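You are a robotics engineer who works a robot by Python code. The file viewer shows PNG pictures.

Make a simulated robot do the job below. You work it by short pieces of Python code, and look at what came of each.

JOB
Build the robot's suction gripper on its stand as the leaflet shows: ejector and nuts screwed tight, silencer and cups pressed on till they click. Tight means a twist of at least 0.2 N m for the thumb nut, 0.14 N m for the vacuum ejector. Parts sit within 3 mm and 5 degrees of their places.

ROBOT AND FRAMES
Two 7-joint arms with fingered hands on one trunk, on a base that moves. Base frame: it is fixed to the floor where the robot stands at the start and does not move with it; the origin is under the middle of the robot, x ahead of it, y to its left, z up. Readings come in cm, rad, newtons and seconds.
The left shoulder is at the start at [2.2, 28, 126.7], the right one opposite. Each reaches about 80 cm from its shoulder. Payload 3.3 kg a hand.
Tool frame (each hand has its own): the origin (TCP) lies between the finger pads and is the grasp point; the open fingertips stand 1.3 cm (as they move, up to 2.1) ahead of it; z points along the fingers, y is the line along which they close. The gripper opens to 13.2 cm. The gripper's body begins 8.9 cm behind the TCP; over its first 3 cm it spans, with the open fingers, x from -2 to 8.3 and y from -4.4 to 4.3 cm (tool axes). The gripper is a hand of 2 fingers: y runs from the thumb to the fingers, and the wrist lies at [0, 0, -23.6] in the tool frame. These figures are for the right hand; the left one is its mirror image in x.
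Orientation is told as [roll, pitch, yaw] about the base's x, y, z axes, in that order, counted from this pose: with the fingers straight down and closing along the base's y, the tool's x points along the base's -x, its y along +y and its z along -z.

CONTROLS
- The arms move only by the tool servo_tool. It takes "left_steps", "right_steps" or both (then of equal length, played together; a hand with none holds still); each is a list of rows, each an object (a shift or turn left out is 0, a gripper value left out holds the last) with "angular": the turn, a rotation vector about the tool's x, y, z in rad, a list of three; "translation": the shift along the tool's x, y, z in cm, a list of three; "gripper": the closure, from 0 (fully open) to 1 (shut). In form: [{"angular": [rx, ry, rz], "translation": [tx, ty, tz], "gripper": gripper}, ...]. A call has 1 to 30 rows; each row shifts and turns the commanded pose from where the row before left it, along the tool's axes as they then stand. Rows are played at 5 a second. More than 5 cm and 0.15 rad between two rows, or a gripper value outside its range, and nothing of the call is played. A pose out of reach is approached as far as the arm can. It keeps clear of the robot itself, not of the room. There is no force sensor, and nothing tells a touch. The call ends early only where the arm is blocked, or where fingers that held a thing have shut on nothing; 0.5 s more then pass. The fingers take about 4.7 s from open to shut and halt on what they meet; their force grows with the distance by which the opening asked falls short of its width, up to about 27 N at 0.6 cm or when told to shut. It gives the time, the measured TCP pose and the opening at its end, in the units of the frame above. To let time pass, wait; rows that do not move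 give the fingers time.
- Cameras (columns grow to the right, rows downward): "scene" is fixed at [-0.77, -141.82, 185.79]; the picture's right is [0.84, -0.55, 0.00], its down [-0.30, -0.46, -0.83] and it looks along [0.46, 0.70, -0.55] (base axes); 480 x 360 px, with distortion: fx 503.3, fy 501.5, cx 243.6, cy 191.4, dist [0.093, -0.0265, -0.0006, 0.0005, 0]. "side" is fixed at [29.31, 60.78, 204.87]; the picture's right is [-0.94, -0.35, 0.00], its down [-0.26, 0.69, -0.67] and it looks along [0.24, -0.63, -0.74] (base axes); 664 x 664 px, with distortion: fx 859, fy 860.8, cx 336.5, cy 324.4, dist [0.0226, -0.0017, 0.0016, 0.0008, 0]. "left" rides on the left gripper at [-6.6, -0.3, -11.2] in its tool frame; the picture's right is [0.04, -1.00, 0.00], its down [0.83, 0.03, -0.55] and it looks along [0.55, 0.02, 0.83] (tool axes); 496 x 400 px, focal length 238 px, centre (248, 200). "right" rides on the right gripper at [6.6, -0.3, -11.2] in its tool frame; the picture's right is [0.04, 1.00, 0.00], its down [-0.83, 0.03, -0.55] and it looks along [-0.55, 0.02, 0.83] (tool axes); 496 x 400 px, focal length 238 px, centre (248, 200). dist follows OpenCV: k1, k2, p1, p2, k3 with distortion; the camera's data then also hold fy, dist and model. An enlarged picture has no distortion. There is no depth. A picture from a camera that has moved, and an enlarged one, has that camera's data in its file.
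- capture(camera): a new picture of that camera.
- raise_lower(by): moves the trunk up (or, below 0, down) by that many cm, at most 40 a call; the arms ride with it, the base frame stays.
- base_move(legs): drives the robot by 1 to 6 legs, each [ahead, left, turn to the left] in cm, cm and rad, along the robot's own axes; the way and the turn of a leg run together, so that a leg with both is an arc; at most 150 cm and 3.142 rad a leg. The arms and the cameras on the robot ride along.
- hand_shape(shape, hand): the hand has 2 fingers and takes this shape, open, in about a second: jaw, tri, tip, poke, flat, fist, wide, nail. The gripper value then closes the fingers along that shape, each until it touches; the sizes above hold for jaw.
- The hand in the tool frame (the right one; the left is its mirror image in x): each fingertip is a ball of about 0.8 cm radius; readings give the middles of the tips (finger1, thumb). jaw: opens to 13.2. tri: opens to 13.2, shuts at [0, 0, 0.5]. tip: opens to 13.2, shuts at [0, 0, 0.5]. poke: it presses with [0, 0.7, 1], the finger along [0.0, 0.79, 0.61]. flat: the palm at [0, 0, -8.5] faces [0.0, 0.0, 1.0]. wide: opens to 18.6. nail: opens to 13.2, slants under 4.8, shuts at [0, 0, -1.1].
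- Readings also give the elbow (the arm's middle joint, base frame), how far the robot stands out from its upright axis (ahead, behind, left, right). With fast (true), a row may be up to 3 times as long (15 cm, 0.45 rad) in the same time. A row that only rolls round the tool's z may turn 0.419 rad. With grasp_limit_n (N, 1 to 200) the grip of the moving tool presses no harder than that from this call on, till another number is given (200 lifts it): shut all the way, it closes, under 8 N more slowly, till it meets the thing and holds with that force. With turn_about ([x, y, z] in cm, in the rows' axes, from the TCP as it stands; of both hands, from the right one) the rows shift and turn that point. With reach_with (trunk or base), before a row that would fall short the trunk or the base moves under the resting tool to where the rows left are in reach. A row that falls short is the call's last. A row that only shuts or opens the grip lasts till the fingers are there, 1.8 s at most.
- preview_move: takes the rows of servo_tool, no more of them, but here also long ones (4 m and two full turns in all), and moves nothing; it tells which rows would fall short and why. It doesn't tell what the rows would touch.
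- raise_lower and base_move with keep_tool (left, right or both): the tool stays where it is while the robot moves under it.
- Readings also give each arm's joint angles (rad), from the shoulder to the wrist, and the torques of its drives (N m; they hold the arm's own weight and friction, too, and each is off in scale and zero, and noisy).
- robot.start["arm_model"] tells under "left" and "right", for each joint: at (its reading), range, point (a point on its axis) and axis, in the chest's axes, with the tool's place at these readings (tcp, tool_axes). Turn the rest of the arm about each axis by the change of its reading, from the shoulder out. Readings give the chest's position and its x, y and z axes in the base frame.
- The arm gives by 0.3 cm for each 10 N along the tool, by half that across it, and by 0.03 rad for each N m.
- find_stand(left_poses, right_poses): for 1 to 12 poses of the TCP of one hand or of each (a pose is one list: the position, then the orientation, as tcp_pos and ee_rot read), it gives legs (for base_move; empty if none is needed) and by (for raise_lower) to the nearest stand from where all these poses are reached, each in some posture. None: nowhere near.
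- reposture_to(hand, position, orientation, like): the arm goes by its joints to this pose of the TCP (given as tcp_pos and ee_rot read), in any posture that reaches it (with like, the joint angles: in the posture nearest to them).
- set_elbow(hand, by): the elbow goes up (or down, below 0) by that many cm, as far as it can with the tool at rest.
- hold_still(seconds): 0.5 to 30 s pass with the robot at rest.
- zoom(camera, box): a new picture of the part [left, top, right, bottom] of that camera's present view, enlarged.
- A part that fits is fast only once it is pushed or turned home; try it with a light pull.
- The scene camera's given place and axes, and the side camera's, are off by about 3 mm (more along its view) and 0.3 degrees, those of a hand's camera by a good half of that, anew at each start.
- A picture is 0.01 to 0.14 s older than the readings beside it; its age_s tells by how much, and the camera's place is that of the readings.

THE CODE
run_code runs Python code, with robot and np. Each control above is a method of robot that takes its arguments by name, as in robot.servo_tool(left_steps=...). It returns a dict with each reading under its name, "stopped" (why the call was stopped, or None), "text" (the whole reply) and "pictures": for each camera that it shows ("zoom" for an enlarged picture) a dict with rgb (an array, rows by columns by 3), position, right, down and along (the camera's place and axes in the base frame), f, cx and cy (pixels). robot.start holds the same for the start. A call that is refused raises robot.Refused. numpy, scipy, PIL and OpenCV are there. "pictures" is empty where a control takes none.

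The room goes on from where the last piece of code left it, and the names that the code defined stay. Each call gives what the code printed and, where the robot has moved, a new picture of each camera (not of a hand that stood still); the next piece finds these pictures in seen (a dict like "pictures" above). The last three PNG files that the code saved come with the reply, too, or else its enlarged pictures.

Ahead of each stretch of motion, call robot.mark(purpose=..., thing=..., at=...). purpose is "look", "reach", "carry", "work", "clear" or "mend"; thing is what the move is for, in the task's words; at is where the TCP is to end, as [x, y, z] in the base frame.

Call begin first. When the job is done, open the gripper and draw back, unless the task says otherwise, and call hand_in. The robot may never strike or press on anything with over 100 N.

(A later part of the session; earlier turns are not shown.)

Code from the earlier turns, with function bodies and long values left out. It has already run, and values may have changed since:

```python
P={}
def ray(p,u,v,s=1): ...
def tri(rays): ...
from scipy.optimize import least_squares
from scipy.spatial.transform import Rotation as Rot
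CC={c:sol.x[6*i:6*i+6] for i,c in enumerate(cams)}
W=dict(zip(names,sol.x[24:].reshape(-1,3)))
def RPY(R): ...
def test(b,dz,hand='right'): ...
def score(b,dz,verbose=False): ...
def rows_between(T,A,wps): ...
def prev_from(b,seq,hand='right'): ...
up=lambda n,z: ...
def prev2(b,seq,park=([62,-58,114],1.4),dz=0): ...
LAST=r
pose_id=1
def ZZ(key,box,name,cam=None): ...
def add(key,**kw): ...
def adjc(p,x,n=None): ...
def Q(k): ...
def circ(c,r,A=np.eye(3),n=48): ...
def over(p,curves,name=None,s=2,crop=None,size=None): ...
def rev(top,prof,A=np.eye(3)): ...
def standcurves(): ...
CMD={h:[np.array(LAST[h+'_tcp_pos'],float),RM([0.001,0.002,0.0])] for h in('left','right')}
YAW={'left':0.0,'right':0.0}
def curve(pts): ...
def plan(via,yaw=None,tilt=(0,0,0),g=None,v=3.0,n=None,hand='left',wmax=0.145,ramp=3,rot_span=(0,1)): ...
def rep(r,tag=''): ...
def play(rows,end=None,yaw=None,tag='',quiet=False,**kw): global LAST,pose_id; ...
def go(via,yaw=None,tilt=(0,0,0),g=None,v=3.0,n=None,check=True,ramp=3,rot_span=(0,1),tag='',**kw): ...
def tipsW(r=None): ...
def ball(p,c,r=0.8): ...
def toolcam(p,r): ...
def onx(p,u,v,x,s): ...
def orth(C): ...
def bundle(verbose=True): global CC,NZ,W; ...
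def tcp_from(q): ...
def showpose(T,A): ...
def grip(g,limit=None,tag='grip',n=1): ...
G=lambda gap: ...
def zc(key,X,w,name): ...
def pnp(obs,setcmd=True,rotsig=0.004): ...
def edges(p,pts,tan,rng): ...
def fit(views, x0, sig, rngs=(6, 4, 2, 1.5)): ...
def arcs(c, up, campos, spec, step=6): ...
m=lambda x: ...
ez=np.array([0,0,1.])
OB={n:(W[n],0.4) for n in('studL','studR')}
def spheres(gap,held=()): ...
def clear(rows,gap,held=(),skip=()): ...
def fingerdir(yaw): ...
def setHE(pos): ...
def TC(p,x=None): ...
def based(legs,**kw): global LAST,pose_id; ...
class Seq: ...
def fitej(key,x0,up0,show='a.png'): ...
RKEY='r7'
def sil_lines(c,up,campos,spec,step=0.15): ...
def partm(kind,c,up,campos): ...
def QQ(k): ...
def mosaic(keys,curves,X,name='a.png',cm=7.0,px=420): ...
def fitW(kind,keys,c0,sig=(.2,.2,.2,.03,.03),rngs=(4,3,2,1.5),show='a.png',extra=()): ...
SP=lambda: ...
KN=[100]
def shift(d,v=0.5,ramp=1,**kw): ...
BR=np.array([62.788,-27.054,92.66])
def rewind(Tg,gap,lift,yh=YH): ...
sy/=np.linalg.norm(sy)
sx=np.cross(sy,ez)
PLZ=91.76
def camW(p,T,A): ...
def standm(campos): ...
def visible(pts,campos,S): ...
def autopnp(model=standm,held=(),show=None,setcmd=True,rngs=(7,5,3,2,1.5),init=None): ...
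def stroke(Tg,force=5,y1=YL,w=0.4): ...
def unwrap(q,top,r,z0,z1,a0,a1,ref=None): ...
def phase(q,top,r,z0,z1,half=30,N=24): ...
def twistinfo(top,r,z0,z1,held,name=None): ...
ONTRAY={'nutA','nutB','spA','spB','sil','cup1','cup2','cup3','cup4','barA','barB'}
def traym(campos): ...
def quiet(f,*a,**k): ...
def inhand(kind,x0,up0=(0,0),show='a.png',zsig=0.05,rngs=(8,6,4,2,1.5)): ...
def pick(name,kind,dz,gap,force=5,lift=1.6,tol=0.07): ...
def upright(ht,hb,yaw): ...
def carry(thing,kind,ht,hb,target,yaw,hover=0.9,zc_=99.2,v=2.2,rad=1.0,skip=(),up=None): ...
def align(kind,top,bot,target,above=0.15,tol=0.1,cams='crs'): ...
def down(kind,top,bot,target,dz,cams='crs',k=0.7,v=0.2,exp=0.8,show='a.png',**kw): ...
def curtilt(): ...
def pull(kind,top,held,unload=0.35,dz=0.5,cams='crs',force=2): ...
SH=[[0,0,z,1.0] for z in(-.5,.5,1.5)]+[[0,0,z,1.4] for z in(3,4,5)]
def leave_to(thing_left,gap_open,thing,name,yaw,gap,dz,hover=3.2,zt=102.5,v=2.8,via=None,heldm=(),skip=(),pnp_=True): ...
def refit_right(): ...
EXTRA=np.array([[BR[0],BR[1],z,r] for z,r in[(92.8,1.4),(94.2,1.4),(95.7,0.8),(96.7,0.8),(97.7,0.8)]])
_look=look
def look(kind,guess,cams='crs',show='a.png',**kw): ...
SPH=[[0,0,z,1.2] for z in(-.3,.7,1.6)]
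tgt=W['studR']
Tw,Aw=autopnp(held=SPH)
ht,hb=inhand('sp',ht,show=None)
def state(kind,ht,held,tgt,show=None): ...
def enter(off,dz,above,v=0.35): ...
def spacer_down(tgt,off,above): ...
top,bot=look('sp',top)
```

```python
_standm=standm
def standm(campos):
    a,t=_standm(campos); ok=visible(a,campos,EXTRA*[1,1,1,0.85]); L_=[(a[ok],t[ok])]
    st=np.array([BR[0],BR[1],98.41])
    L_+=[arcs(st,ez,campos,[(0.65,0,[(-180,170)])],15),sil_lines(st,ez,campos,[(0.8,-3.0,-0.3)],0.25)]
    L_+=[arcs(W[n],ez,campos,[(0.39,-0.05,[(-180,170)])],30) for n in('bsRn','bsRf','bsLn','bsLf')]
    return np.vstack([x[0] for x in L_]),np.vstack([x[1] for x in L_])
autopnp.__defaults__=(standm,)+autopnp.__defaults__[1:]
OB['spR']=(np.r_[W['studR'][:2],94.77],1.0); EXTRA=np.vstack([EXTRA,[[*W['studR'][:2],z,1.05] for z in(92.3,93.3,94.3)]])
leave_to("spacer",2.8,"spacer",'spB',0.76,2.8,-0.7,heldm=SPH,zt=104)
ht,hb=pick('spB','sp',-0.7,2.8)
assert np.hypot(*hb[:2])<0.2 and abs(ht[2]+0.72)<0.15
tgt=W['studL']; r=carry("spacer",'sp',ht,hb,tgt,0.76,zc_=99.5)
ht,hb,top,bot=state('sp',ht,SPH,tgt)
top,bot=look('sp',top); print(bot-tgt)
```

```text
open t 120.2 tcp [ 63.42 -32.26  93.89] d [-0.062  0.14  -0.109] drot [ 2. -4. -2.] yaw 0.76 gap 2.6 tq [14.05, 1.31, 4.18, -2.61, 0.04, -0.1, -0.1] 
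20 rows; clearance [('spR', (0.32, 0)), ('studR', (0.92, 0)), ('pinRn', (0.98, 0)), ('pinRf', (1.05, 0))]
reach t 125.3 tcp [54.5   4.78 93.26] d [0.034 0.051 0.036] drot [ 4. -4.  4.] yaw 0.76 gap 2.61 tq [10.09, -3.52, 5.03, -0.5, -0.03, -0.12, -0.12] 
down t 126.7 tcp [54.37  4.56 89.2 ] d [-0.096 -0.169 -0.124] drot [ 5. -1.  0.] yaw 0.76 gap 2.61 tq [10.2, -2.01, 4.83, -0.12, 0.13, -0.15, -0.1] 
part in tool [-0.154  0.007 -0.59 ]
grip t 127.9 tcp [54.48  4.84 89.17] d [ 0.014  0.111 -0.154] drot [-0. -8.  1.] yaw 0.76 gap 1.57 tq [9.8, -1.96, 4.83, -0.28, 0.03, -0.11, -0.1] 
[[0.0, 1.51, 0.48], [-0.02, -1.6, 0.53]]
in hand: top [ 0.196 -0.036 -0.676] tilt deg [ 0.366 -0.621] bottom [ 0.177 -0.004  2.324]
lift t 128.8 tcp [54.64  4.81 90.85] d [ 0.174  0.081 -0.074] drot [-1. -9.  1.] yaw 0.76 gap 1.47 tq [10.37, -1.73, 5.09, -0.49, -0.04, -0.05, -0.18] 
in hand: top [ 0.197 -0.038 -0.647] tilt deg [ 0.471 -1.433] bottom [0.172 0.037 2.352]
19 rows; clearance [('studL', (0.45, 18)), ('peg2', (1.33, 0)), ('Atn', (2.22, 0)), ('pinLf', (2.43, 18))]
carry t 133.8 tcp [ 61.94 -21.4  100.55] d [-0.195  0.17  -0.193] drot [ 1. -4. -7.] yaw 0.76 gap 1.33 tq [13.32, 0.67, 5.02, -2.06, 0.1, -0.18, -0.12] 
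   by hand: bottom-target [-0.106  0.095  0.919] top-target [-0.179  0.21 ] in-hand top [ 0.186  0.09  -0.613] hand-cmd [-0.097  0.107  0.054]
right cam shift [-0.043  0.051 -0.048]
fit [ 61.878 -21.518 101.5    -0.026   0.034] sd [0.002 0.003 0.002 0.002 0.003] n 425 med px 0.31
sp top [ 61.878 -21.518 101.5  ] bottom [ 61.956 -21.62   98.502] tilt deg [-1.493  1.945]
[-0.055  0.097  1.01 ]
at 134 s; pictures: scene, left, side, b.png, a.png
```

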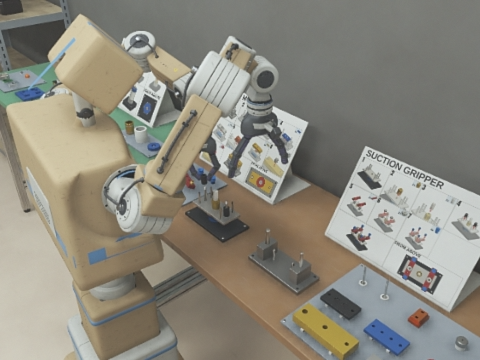

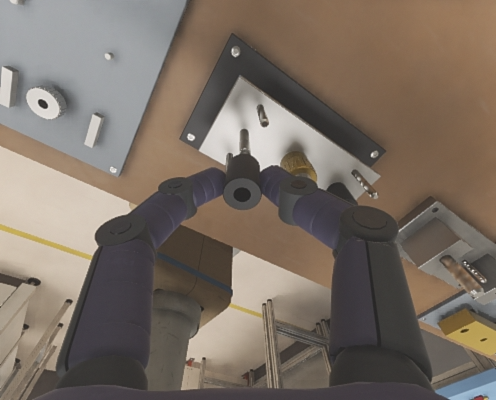

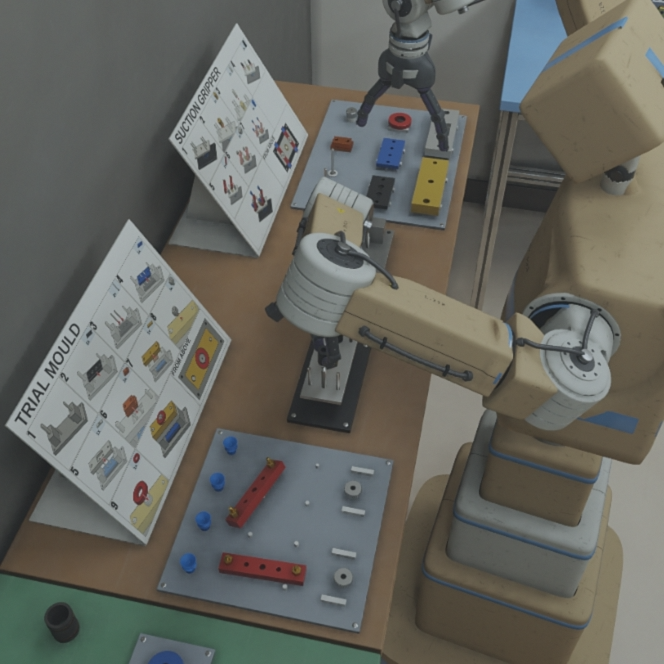

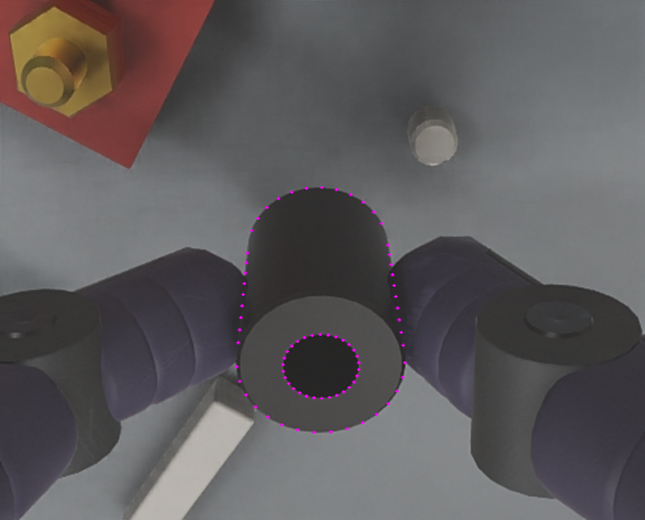

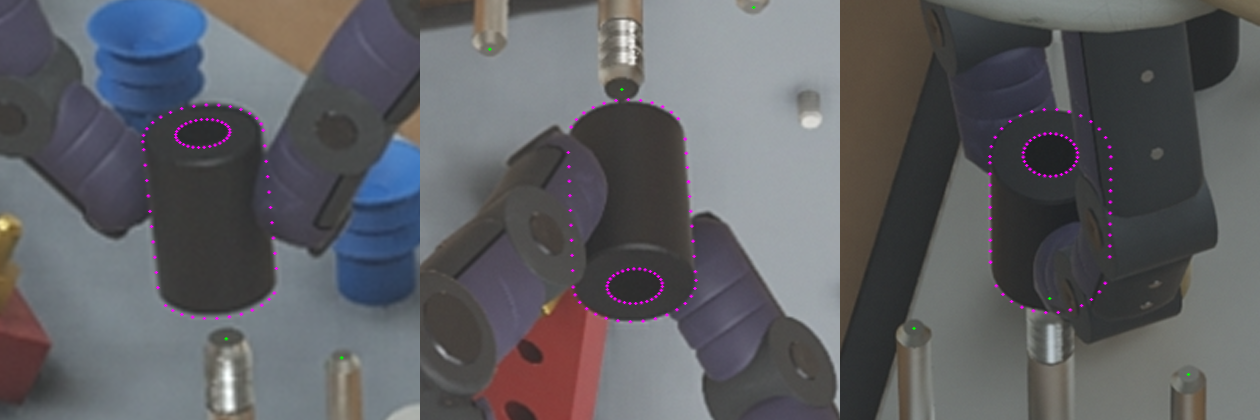

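```python
def right_up(ht,hb,d,v=0.35):
    T,A=CMD['left']; B=T+A@hb; tilt,A2=upright(ht,hb,YAW['left']); return go([B+d-A2@hb],None,tilt,v=v,ramp=1,check=False,tag='align')
right_up(ht,hb,np.array([0.045,-0.06,-0.78]))
ht,hb,top,bot=state('sp',ht,SPH,tgt)
top,bot=quiet(look,'sp',top); print(bot-tgt,top-tgt)
assert np.linalg.norm((bot-tgt)[:2])<0.13
t,b_,top,bot=spacer_down(tgt,(tgt-bot)[:2]*0.3,(bot-tgt)[2])
top,bot=look('sp',top)
```

```text
align t 134.7 tcp [ 62.12 -21.56  99.85] d [-0.11   0.151 -0.114] drot [ 0. -8. -5.] yaw 0.76 gap 1.27 tq [13.65, 0.33, 4.89, -2.29, -0.07, -0.08, -0.13] 
   by hand: bottom-target [0.011 0.037 0.149] top-target [-0.024  0.076] in-hand top [ 0.185  0.083 -0.605] hand-cmd [-0.053  0.137  0.072]
[0.059 0.058 0.198] [0.032 0.087 3.198]
enter t 135.8 tcp [ 62.13 -21.71  98.79] d [-0.082  0.018 -0.075] drot [ 0. -8. -5.] yaw 0.76 gap 1.27 tq [13.9, 0.24, 4.91, -2.36, 0.08, -0.15, -0.14] 
   by hand: bottom-target [-0.026  0.016 -1.017] top-target [-0.053  0.041] in-hand top [ 0.19   0.083 -0.598] hand-cmd [-0.061  0.125  0.012]
7 rows; clearance [('pinLf', (0.9, 6)), ('pinLn', (1.07, 6)), ('ejbody', (1.37, 6)), ('silOn', (1.4, 6))]
slide t 137.5 tcp [ 62.1  -21.69  93.99] d [-0.141  0.06  -0.209] drot [ 0. -8. -5.] yaw 0.76 gap 1.27 tq [14.54, 0.41, 5.15, -1.66, 0.07, -0.24, -0.09] 
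   by hand: bottom-target [-0.006 -0.056 -0.041] top-target [-0.003 -0.03 ] in-hand top [ 0.178  0.084 -0.607] hand-cmd [-0.05   0.069 -0.089]
right cam shift [-0.03   0.056 -0.055]
fit [ 62.041 -21.713  94.875  -0.01    0.012] sd [0.003 0.004 0.004 0.002 0.003] n 371 med px 0.47
sp top [ 62.041 -21.713  94.875] bottom [ 62.07  -21.75   91.876] tilt deg [-0.552  0.709]
at 138 s; pictures: scene, left, side, b.png, c.png, a.png
```

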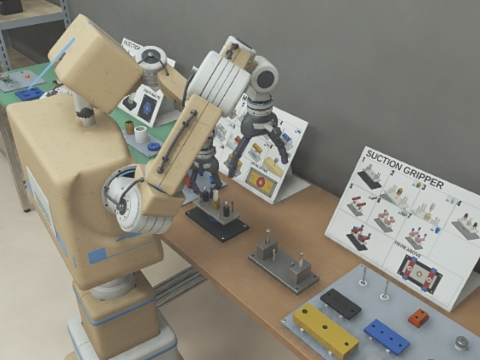

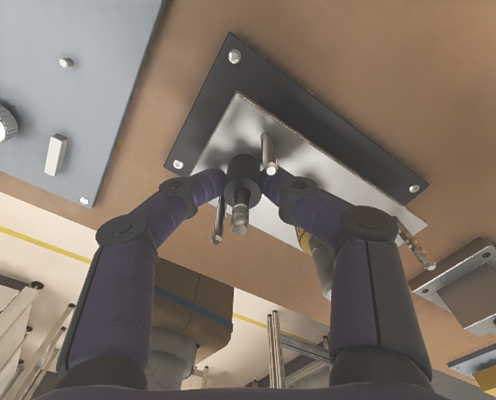

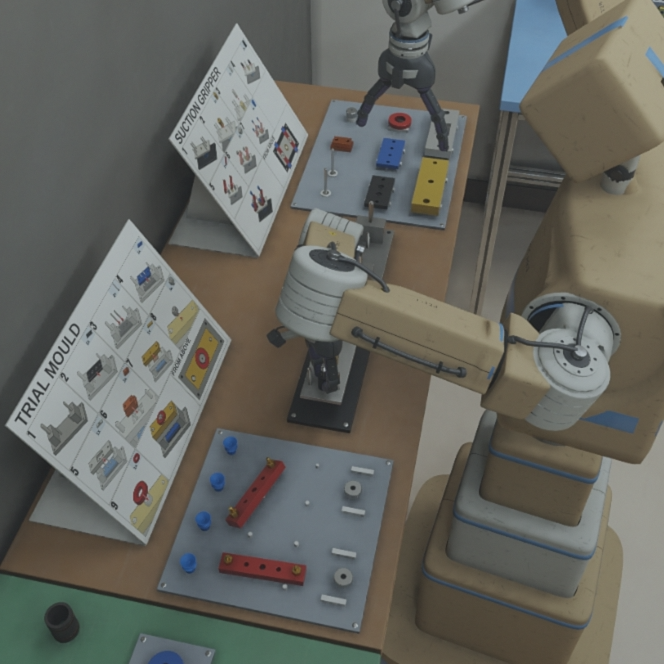

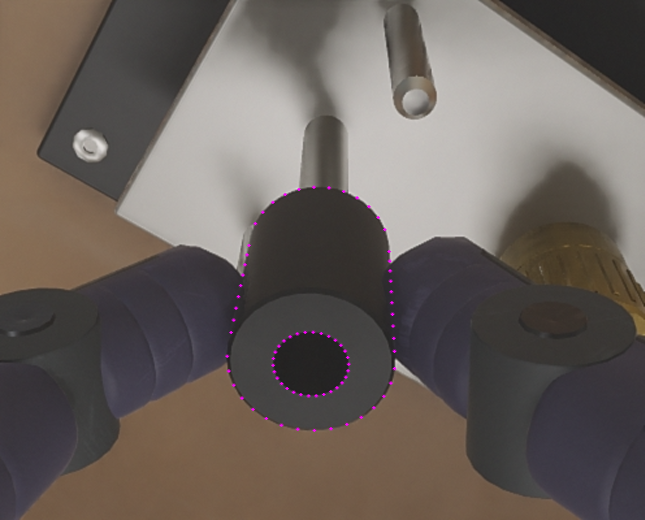

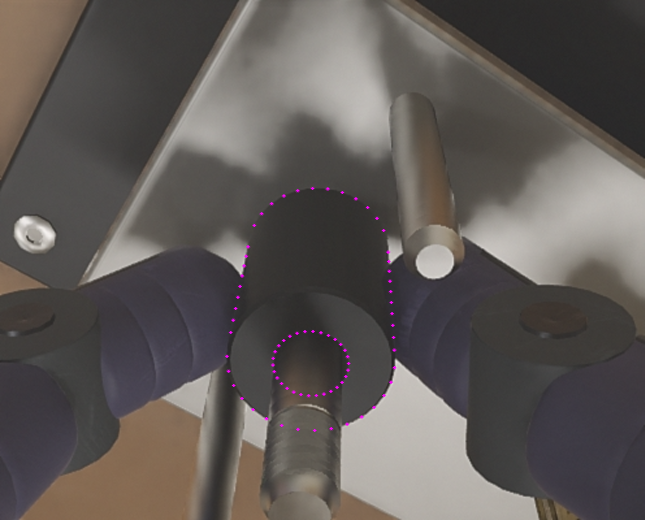

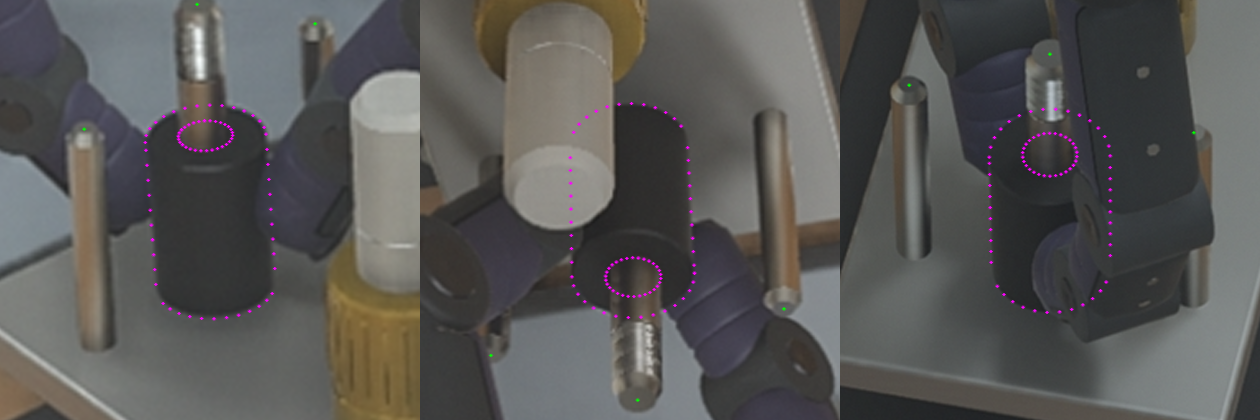

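```python
BD=dict(L=6.25,w=1.12,h=1.35,n=5.1,nh=1.62)
def barm(c,B,campos,D=None):
    D=D or BD; L_,w,h=D['L'],D['w'],D['h']; a,s_,u=B.T; cl=B.T@(campos-c); out=[]
    def line(p0,p1,step=0.3):
        p0,p1=np.array(p0,float),np.array(p1,float); n={'x':36,'y':7,'z':4}['xyz'[np.abs(p1-p0).argmax()]]; t=np.linspace(0.06,0.94,n)[:,None]
        d=(p1-p0)/np.linalg.norm(p1-p0); out.append((c+(p0+(p1-p0)*t)@B.T,np.tile(B@d,(n,1))))
    vis=barm.vis.setdefault(tuple(np.round(campos,3)),cl)
    for sg in(1,-1):
        line([-L_,sg*w,0],[L_,sg*w,0]); line([sg*L_,-w,0],[sg*L_,w,0])
        if sg*vis[1]>3: line([-L_,sg*w,-h],[L_,sg*w,-h])
        if sg*vis[0]>8: line([sg*L_,-w,-h],[sg*L_,w,-h])
        out.append(arcs(c+a*sg*2.4,u,campos,[(0.375,0,[(-180,170)])],15))
        tp=c+a*sg*D['n']+u*D['nh']; out.append(arcs(tp,u,campos,[(0.2,0,[(-180,170)])],30)); out.append(sil_lines(tp,u,campos,[(0.3,-0.75,-0.19)],0.14))
    out.append(arcs(c,u,campos,[(0.47,0,[(-180,170)])],15))
    return np.vstack([o[0] for o in out]),np.vstack([o[1] for o in out])
def fitbar(qs,c0,B0,dims=False,sig=(.2,.2,.2,.04,.04,.04),rngs=(5,4,3,2,1.5),occ=None):
    barm.vis={}
    def D(x): return dict(zip(BD,x[6:])) if dims else BD
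    views=[]
    for q in qs:
        p0=barm(c0,B0,q['position'])[0]; ok=np.ones(len(p0),bool) if occ is None else visible(p0,q['position'],occ)
        views.append((q,(lambda x,q=q,ok=ok:tuple(a[ok] for a in barm(x[:3],Rot.from_rotvec(x[3:6]).as_matrix()@B0,q['position'],D(x))))))
    x=fit(views,np.r_[c0,0,0,0,list(BD.values()) if dims else []],list(sig)+([.1]*5 if dims else []),rngs)
    if dims: print(D(x)); fitbar.D=D(x)
    return x[:3],Rot.from_rotvec(x[3:6]).as_matrix()@B0
def frame(a,u): u=u/np.linalg.norm(u); a=a-u*(a@u); a/=np.linalg.norm(a); return np.array([a,np.cross(u,a),u]).T
cA,BA=fitbar([Q(k) for k in('s2','s4','c1','l4','r4b','l17')],W['Ac'],frame(W['Atf']-W['Atn'],ez),True); BD=fitbar.D
cB,BB=fitbar([Q(k) for k in('s3','c2','l4','l6','r1')],W['Bc'],frame(W['Btp']-W['Btm'],np.array([0.759,-0.132,1.417])),True); BD={k:(BD[k]+fitbar.D[k])/2 for k in BD}
print(BD,cA,BA,cB,BB,sep='\n')
barm.vis={}; mosaic(['s3','c2','l6'],lambda q:[barm(cB,BB,q['position'])[0]],cB,'a.png',14,480)
```

```text
fit [59.521  9.926 88.397 -0.     0.001  0.     6.287  1.295  1.37   5.089  1.713] sd [0.002 0.001 0.002 0.001 0.001 0.    0.003 0.002 0.005 0.003 0.007] n 1094 med px 0.21
{'L': np.float64(6.287393432166757), 'w': np.float64(1.2950385268426503), 'h': np.float64(1.3704149734864872), 'n': np.float64(5.088682266404397), 'nh': np.float64(1.7126698370160478)}
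fit [65.781 -1.156 88.887  0.006  0.015  0.002  6.274  1.293  1.391  5.095  1.697] sd [0.002 0.002 0.003 0.001 0.002 0.    0.004 0.003 0.004 0.003 0.004] n 1196 med px 0.23
{'L': np.float64(6.273934100225228), 'w': np.float64(1.293360428195212), 'h': np.float64(1.390642430840689), 'n': np.float64(5.095169857901515), 'nh': np.float64(1.6970308554220652)}
{'L': np.float64(6.2806637661959925), 'w': np.float64(1.2941994775189312), 'h': np.float64(1.3805287021635881), 'n': np.float64(5.091926062152956), 'nh': np.float64(1.7048503462190565)}
[59.521  9.926 88.397]
[[ 0.981 -0.192  0.001]
 [ 0.192  0.981  0.   ]
 [-0.001 -0.     1.   ]]
[65.781 -1.156 88.887]
[[ 0.175 -0.858  0.483]
 [ 0.985  0.152 -0.087]
 [ 0.001  0.491  0.871]]
at 138 s; pictures: a.png
```

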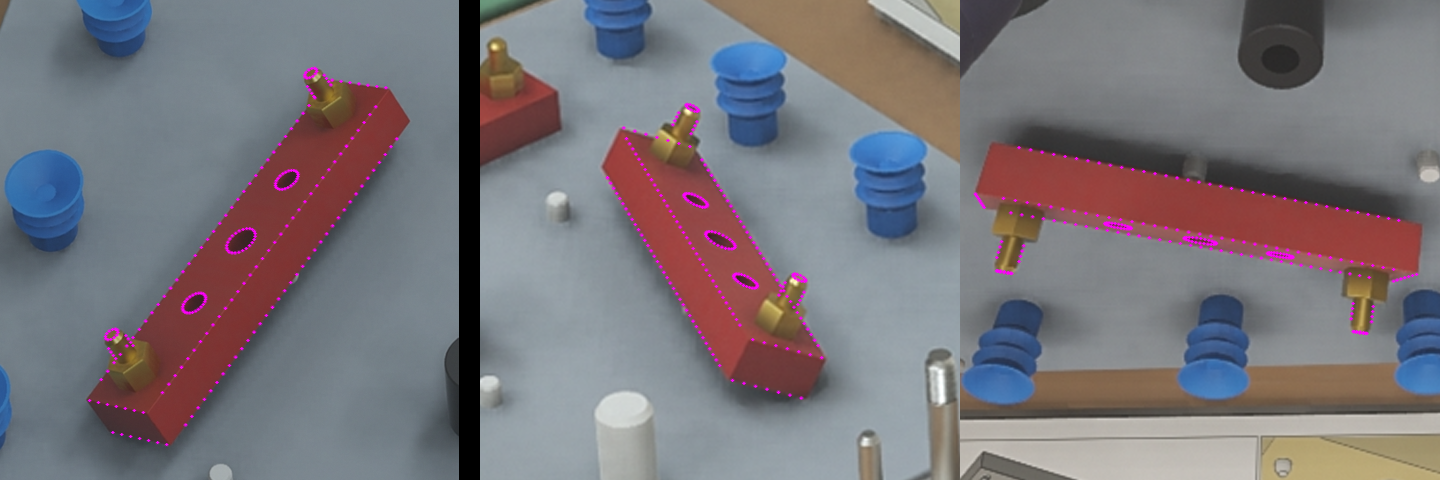

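```python
BD=dict(L=6.29,w=1.295,h=1.39,n=5.1,nh=1.7)
OB['spL']=(np.r_[W['studL'][:2],94.77],1.0); EXTRA=np.vstack([EXTRA,[[*W['studL'][:2],z,1.05] for z in(92.3,93.3,94.3)]])
W['barA']=cA; W['barB']=cB
_traym=traym
def traym(campos):
    L_=[_traym(campos)]
    for n,c_,B in(('barA',cA,BA),('barB',cB,BB)):
        if n in ONTRAY: barm.vis={}; L_.append(barm(c_,B,campos))
    return np.vstack([x[0] for x in L_]),np.vstack([x[1] for x in L_])
yA=np.arctan2(BA[1,0],BA[0,0])+np.pi/2
r=leave_to("spacer",2.8,"first bar",'barA',yA,13.25,-0.1,hover=2.6,heldm=SPH,zt=104,v=2.2); print(r['left_fingertips'])
Tw,Aw=autopnp(traym,show='a.png'); print('bar in tool',Aw.T@(cA-Tw),Aw.T@BA[:,0])
zc('s20',cA+[0,0,1],130,'b.png');
```

```text
open t 138.6 tcp [ 62.12 -21.7   94.02] d [-0.072 -0.019 -0.091] drot [ 1. -4.  0.] yaw 0.76 gap 2.68 tq [14.07, 0.23, 4.78, -1.88, 0.0, -0.09, -0.12] 
23 rows; clearance [('spL', (0.31, 1)), ('pinLf', (0.91, 1)), ('studL', (0.91, 2)), ('pinLn', (1.15, 1))]
reach t 144.2 tcp [59.33  9.98 90.89] d [-0.191  0.054 -0.107] drot [ 1.  1. -2.] yaw 1.76 gap 13.21 tq [11.25, -3.02, 5.24, -0.95, -0.05, -0.13, -0.1] 
[[-0.09, 7.38, 0.53], [0.02, -7.48, 0.46]]
fit [-0.16  -0.087  0.138 -0.002  0.002 -0.001] sd [0.004 0.003 0.006 0.    0.001 0.   ] n 784 med px 0.22
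seen tcp [59.361  9.839 91.135] minus cmd [-0.16  -0.087  0.138] minus read [ 0.031 -0.141  0.245] rot-cmd mrad [-1.7  2.2 -0.8]
bar in tool [-0.059 -0.18   2.737] [-0.001 -1.    -0.002]
at 144 s; pictures: scene, left, side, a.png, b.png
```

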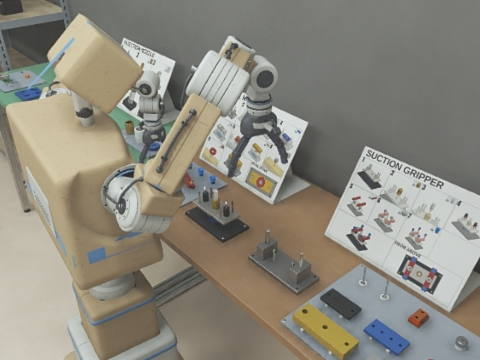

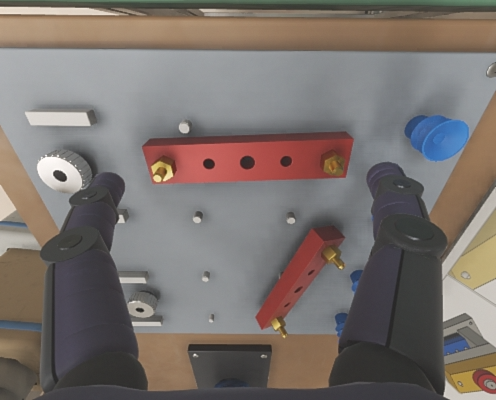

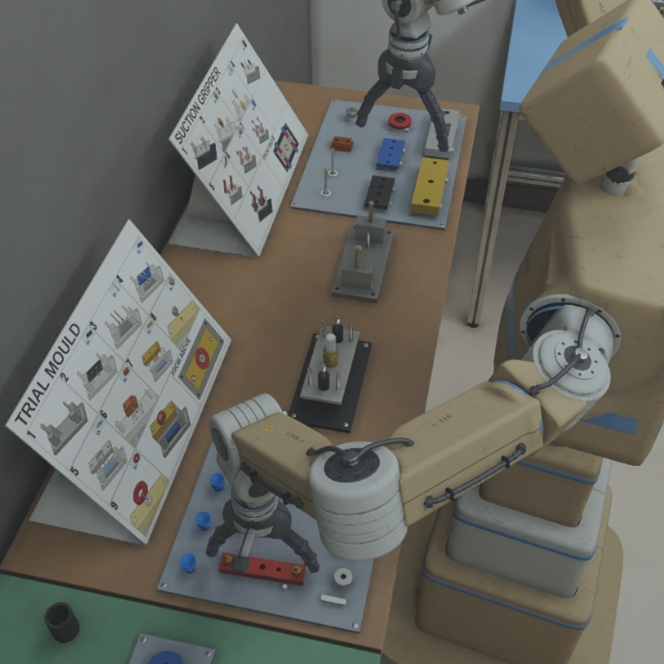

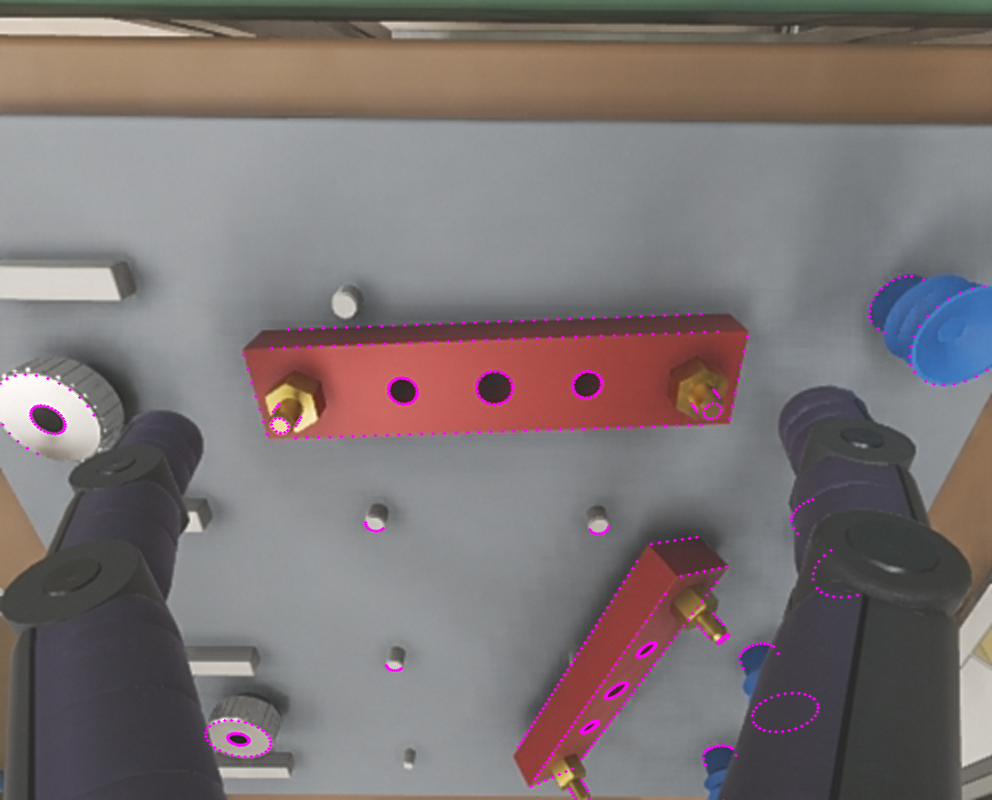

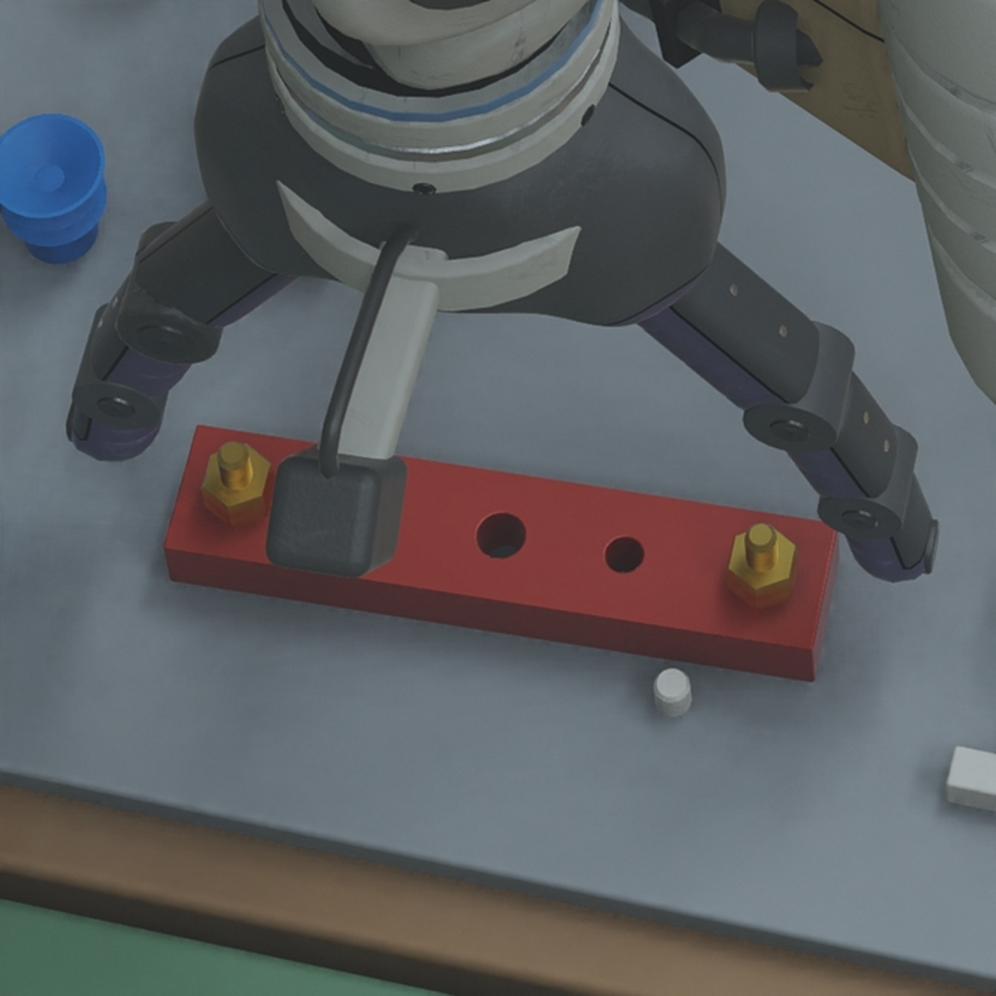

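```python
tq=TC(P[autopnp.key])
print(onx(tq,117,465,-0.98,2),onx(tq,861,440,-1.05,2),onx(tq,70,577,-1.15,2),onx(tq,888,552,-1.25,2))
tq7=TC(P['l7']); print(onx(tq7,297,336,-0.98,2),onx(tq7,659,336,-1.05,2),onx(tq7,147,454,-1.15,2),onx(tq7,856,433,-1.25,2))
for a,b_ in [((117,465),(858,518)),((861,440),(115,405)),((70,577),(791,430)),((888,552),(166,337))]:
    X,e=tri([ray(Q(autopnp.key),*a,2),ray(Q('s20'),*b_,1.5)]); print(Aw.T@(X-Tw),round(e[0],3))
```

```text
[-0.98   6.725 -2.059] [-1.05  -6.717 -2.149] [-1.15   5.507 -5.235] [-1.25  -5.329 -5.311]
[-0.98   3.285 -1.424] [-1.05  -2.758 -1.944] [-1.15   4.293 -4.66 ] [-1.25  -4.564 -4.778]
[-0.788  6.984 -1.74 ] 0.001
[-0.753 -7.077 -1.644] 0.006
[-0.853  5.851 -4.908] 0.0
[-0.856 -5.726 -4.86 ] 0.013
at 144 s; pictures: none, as the robot has not moved
```

```python
def barhand(c0,B0,show='a.png'):
    KN[0]+=1; k='l'+str(KN[0]); ZZ(k,[90,50,406,305],None); q=TC(P[k])
    c_,B=quiet(fitbar,[q],c0,B0,sig=(.2,.2,.2,.06,.06,.06),rngs=(7,5,3,2,1.5)); barm.vis={}
    if show: over(q,[barm(c_,B,q['position'])[0]],show,2,c_,(992,400))
    print('bar in hand',c_,'axis',B[:,0],'up',B[:,2]); return c_,B
go([np.r_[cA[:2],88.3]],v=0.8,ramp=2,tag='down')
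Tw,Aw=autopnp(traym); e=Aw.T@(cA-Tw); print('bar in tool',e)
assert abs(e[0])<0.25 and abs(e[1])<0.3
s=Seq()
if e[2]>-0.02: s.go([Tw-[0,0,e[2]+0.08]],ramp=1)
r=s.grip(1).run('grip',check=False,grasp_limit_n=7); print(r['left_fingertips'])
ONTRAY.discard('barA'); OB.pop('Atn'); OB.pop('Atf')
hc,hB=barhand(e,Aw.T@BA,'a.png')
r=shift([0,0,1.6],v=0.55,tag='lift'); print(r['left_fingertips']); hc,hB=barhand(hc,hB,'b.png')
zc('r30',cA+[0,0,2],82,'c.png');
```

```text
down t 145.5 tcp [59.49  9.91 88.22] d [-0.031 -0.016 -0.08 ] drot [ 3. -5.  6.] yaw 1.76 gap 13.21 tq [11.24, -1.64, 4.96, -0.62, 0.11, -0.18, -0.11] 
fit [ 0.028  0.059  0.048 -0.    -0.007  0.008] sd [0.003 0.004 0.007 0.001 0.001 0.001] n 551 med px 0.21
seen tcp [59.549  9.985 88.348] minus cmd [0.028 0.059 0.048] minus read [0.059 0.075 0.128] rot-cmd mrad [-0.4 -7.3  8.1]
bar in tool [ 0.052  0.039 -0.049]
grip t 146.5 tcp [59.47 10.06 88.28] d [-0.079  0.075 -0.068] drot [ 4.  2. -2.] yaw 1.76 gap 12.56 tq [10.89, -1.32, 4.98, -1.21, 0.23, -0.09, -0.14] 
[[0.0, 6.88, 0.58], [0.07, -6.99, 0.66]]
bar in hand [ 0.004  0.001 -0.037] axis [ 0.008 -1.     0.007] up [ 0.001 -0.007 -1.   ]
lift t 147.6 tcp [59.6   9.98 89.69] d [ 0.051 -0.005 -0.258] drot [ 2. -1. -2.] yaw 1.76 gap 12.38 tq [11.04, -2.26, 5.51, -1.36, 0.0, -0.04, -0.13] 
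[[0.0, 6.88, 0.58], [0.06, -7.02, 0.47]]
bar in hand [ 0.009 -0.023 -0.031] axis [ 0.007 -1.     0.006] up [-0.004 -0.006 -1.   ]
at 148 s; pictures: scene, left, side, a.png, b.png, c.png
```

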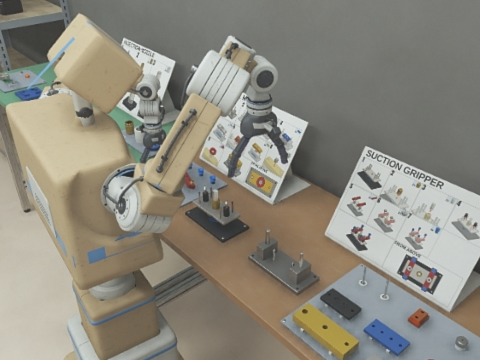

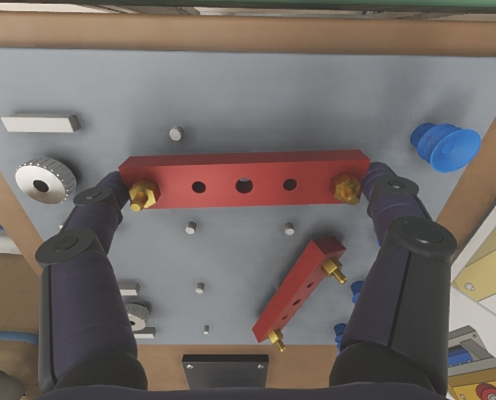

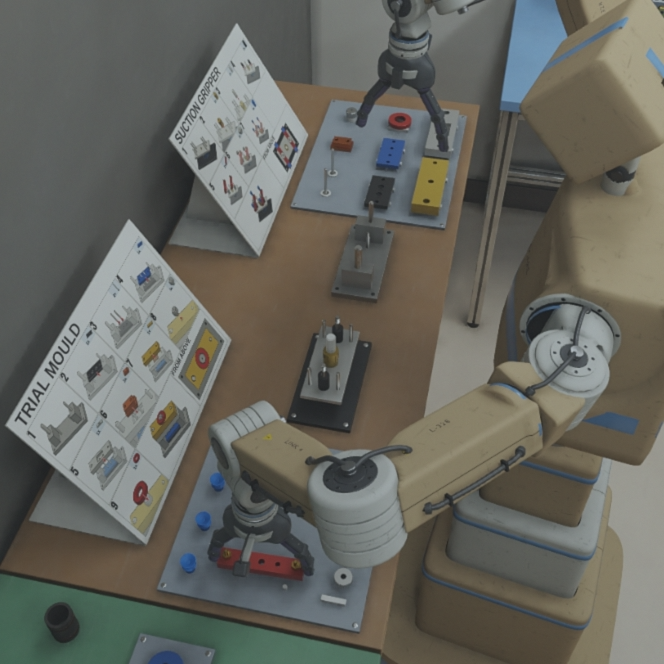

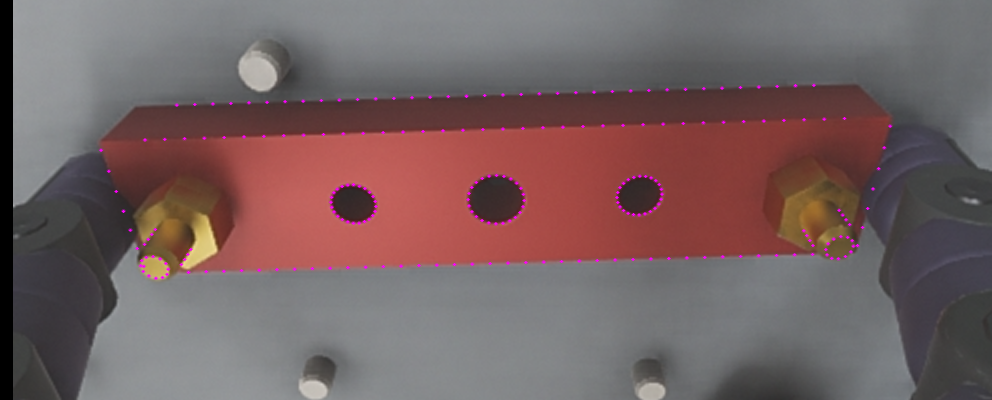

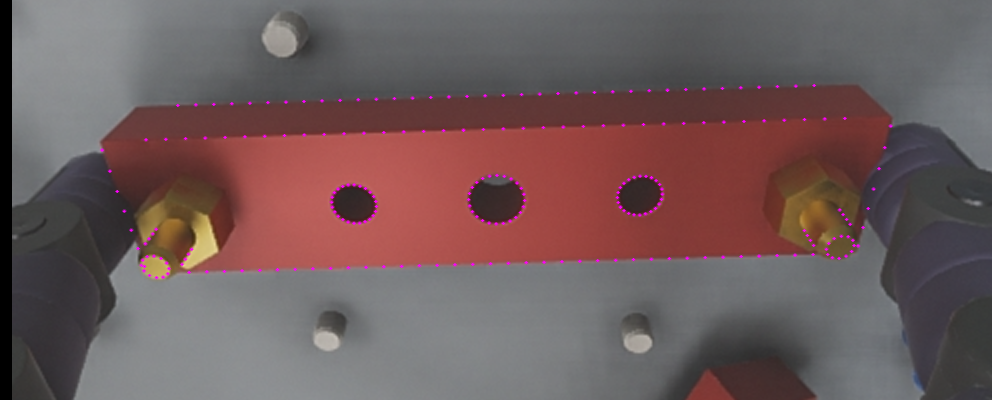

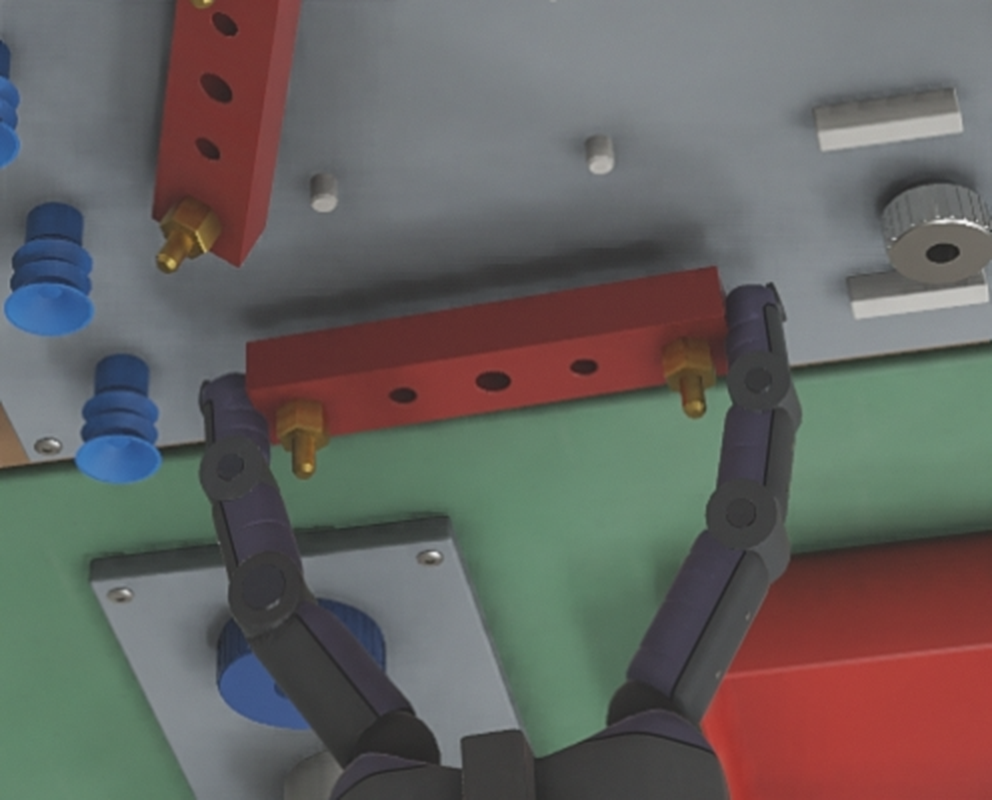

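```python
BT=np.array([sx,sy,ez]).T
def split(A,near):
    z=-A[:,2]; t=np.cross(ez,z); n=np.linalg.norm(t); t=t/n*np.arctan2(n,z[2]) if n>1e-9 else np.zeros(3)
    y=RPY(Rot.from_rotvec(-t).as_matrix()@A)[2]; return y+2*np.pi*np.round((near-y)/(2*np.pi)),t
def barpose(hc,hB,bottom):
    A=BT@hB.T; return bottom+ez*BD['h']-A@hc,A
def barsph(hc,hB): return [[*(hc+hB@[a,b_,-0.7]),0.85] for a in np.linspace(-5.6,5.6,13) for b_ in(-.6,.6)]+[[*(hc+hB@[a,0,0.7]),0.8] for a in(-5.1,5.1)]
def barstate(hc,hB,tgt,cams='crs'):
    hc,hB=barhand(hc,hB,'b.png'); T,A=quiet(autopnp,held=barsph(hc,hB),setcmd=False); c_,B=T+A@hc,A@hB
    f=lambda c_,B:'bottom-target %s  rot deg %s'%(c_-B[:,2]*BD['h']-tgt,np.degrees(Rot.from_matrix(B@BT.T).as_rotvec()))
    print('   hand :',f(c_,B),'hand-cmd',T-CMD['left'][0])
    quiet(refit_right); keys=[]
    for k in cams:
        KN[0]+=1; kk=k+str(KN[0]); zc(kk,c_,{'c':80,'r':100,'s':125}[k],None); keys.append(kk)
    S=spheres(12.4); S[:,:3]=T+S[:,:3]@A.T
    c2,B2=quiet(fitbar,[QQ(k) for k in keys],c_,B,occ=np.vstack([S,EXTRA]),rngs=(4,3,2,1.5)); print('   fixed:',f(c2,B2)); barm.vis={}
    mosaic(keys,lambda q:[barm(c2,B2,q['position'])[0][::2],SP()],c2-ez,'a.png',15,440)
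    return hc,hB,(T,A),(c2,B2)
tgt=W['studL']; Te,Ae=barpose(hc,hB,tgt+[0,0,0.9]); y,tl=split(Ae,1.7); T=CMD['left'][0]
robot.mark(purpose="carry",thing="first bar",at=[float(tgt[0]),float(tgt[1]),96.1])
s=Seq().go([T+[0,0,2.5],T+[0,0,7],Te+[0,3,3.5],Te+[0,0,2],Te],y,tl,v=2.0,ramp=4)
assert clear(s.rows,12.4,barsph(hc,hB))>0.4
s.run('carry'); hc,hB,(Tw,Aw),(c2,B2)=barstate(hc,hB,tgt)
```

```text
23 rows; clearance [('studL', (0.75, 22)), ('cup4', (1.7, 0)), ('pinLn', (2.18, 22)), ('pinLf', (2.19, 22))]
carry t 153.3 tcp [ 61.74 -21.87  99.48] d [-0.247 -0.158 -0.271] drot [ 3.  0. -3.] yaw 1.72 gap 12.35 tq [14.47, 0.78, 5.17, -2.52, -0.08, -0.01, -0.17] 
bar in hand [ 0.006 -0.026 -0.04 ] axis [ 0.007 -1.     0.005] up [-0.001 -0.005 -1.   ]
   hand : bottom-target [-0.118  0.013  0.737]  rot deg [ 0.024 -0.083 -0.107] hand-cmd [-0.123  0.01  -0.171]
   fixed: bottom-target [-0.091  0.007  0.781]  rot deg [ 0.209  0.173 -0.26 ]
at 153 s; pictures: scene, left, side, b.png, a.png
```

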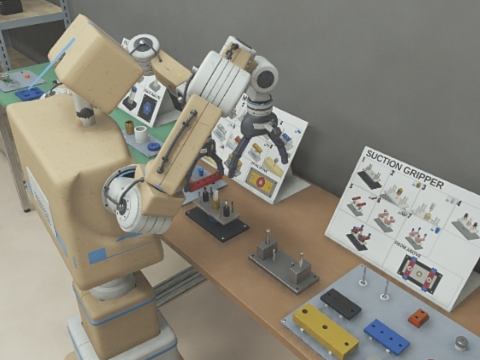

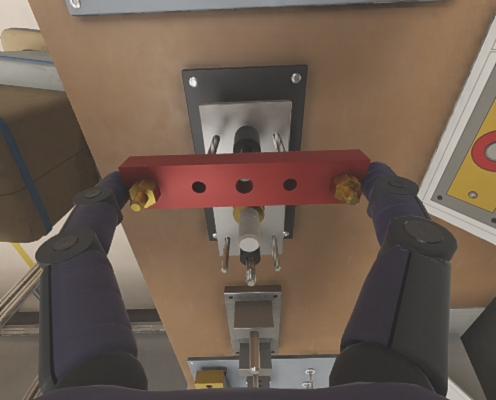

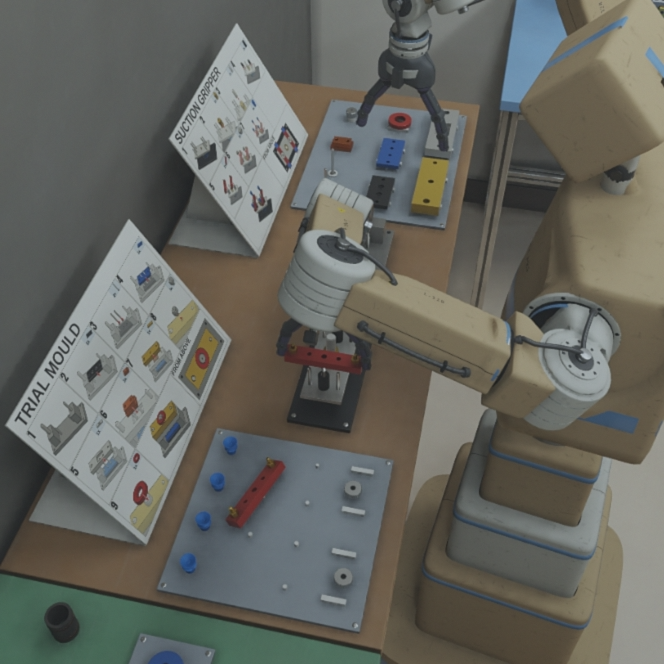

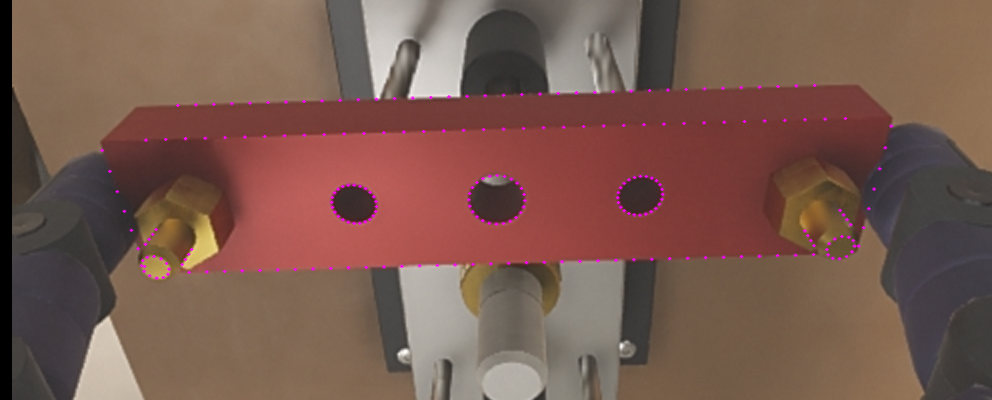

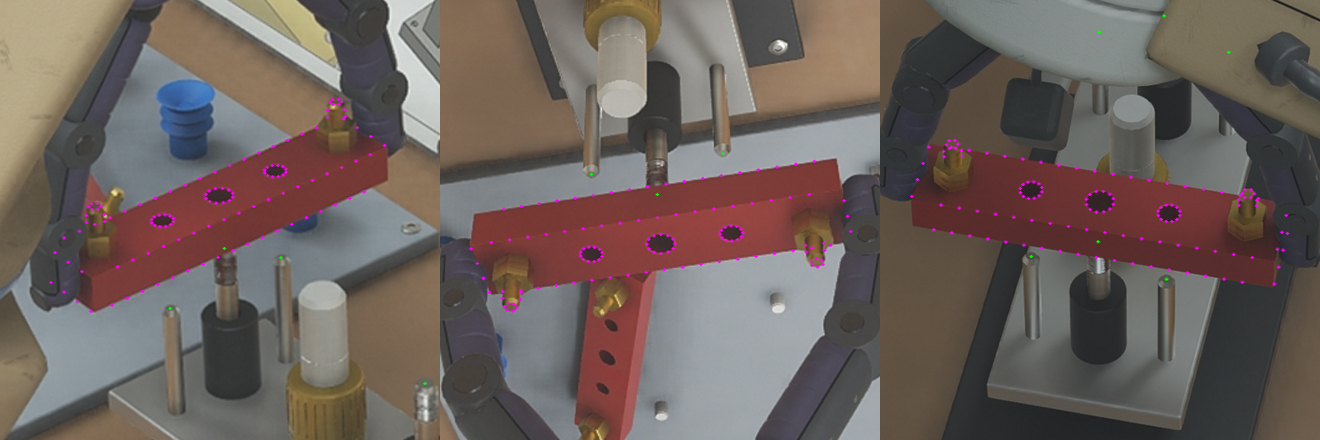

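```python
def bar_down(hc,hB,c2,B2,tgt):
    off=lambda:c2-B2[:,2]*BD['h']-tgt
    for zt,tol in((0.12,0.12),(-1.15,0.2),(-2.72,0.2)):
        o=off(); z0=hc.copy(); shift(np.r_[-o[:2]*0.6,zt-o[2]],v=0.3,tag='down')
        hc,hB,_,(c2,B2)=barstate(hc,hB,tgt); o=off()
        assert np.linalg.norm(o[:2])<tol and o[2]<zt+0.2 and np.linalg.norm(hc-z0)<0.25
    return hc,hB,c2,B2
hc,hB,c2,B2=bar_down(hc,hB,c2,B2,tgt)
```

```text
down t 154.3 tcp [ 61.96 -21.66  98.98] d [-0.082  0.056 -0.11 ] drot [ 3.  0. -4.] yaw 1.72 gap 12.35 tq [14.34, 0.19, 4.99, -1.93, 0.09, -0.06, -0.08] 
bar in hand [ 0.008 -0.026 -0.035] axis [ 0.008 -1.     0.007] up [ 0.    -0.007 -1.   ]
   hand : bottom-target [-0.013  0.126  0.092]  rot deg [ 0.188  0.108 -0.149] hand-cmd [-0.068  0.124 -0.15 ]
   fixed: bottom-target [0.009 0.126 0.133]  rot deg [ 0.279  0.215 -0.222]
Traceback (most recent call last):
  File "code70", line 8, in <module>
    hc,hB,c2,B2=bar_down(hc,hB,c2,B2,tgt)
                ~~~~~~~~^^^^^^^^^^^^^^^^^
  File "code70", line 6, in bar_down
    assert np.linalg.norm(o[:2])<tol and o[2]<zt+0.2 and np.linalg.norm(hc-z0)<0.25
           ^^^^^^^^^^^^^^^^^^^^^^^^^^^^^^^^^^^^^^^^^^^^^^^^^^^^^^^^^^^^^^^^^^^^^^^^
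AssertionError
at 154 s; pictures: scene, left, side, b.png, a.png
```

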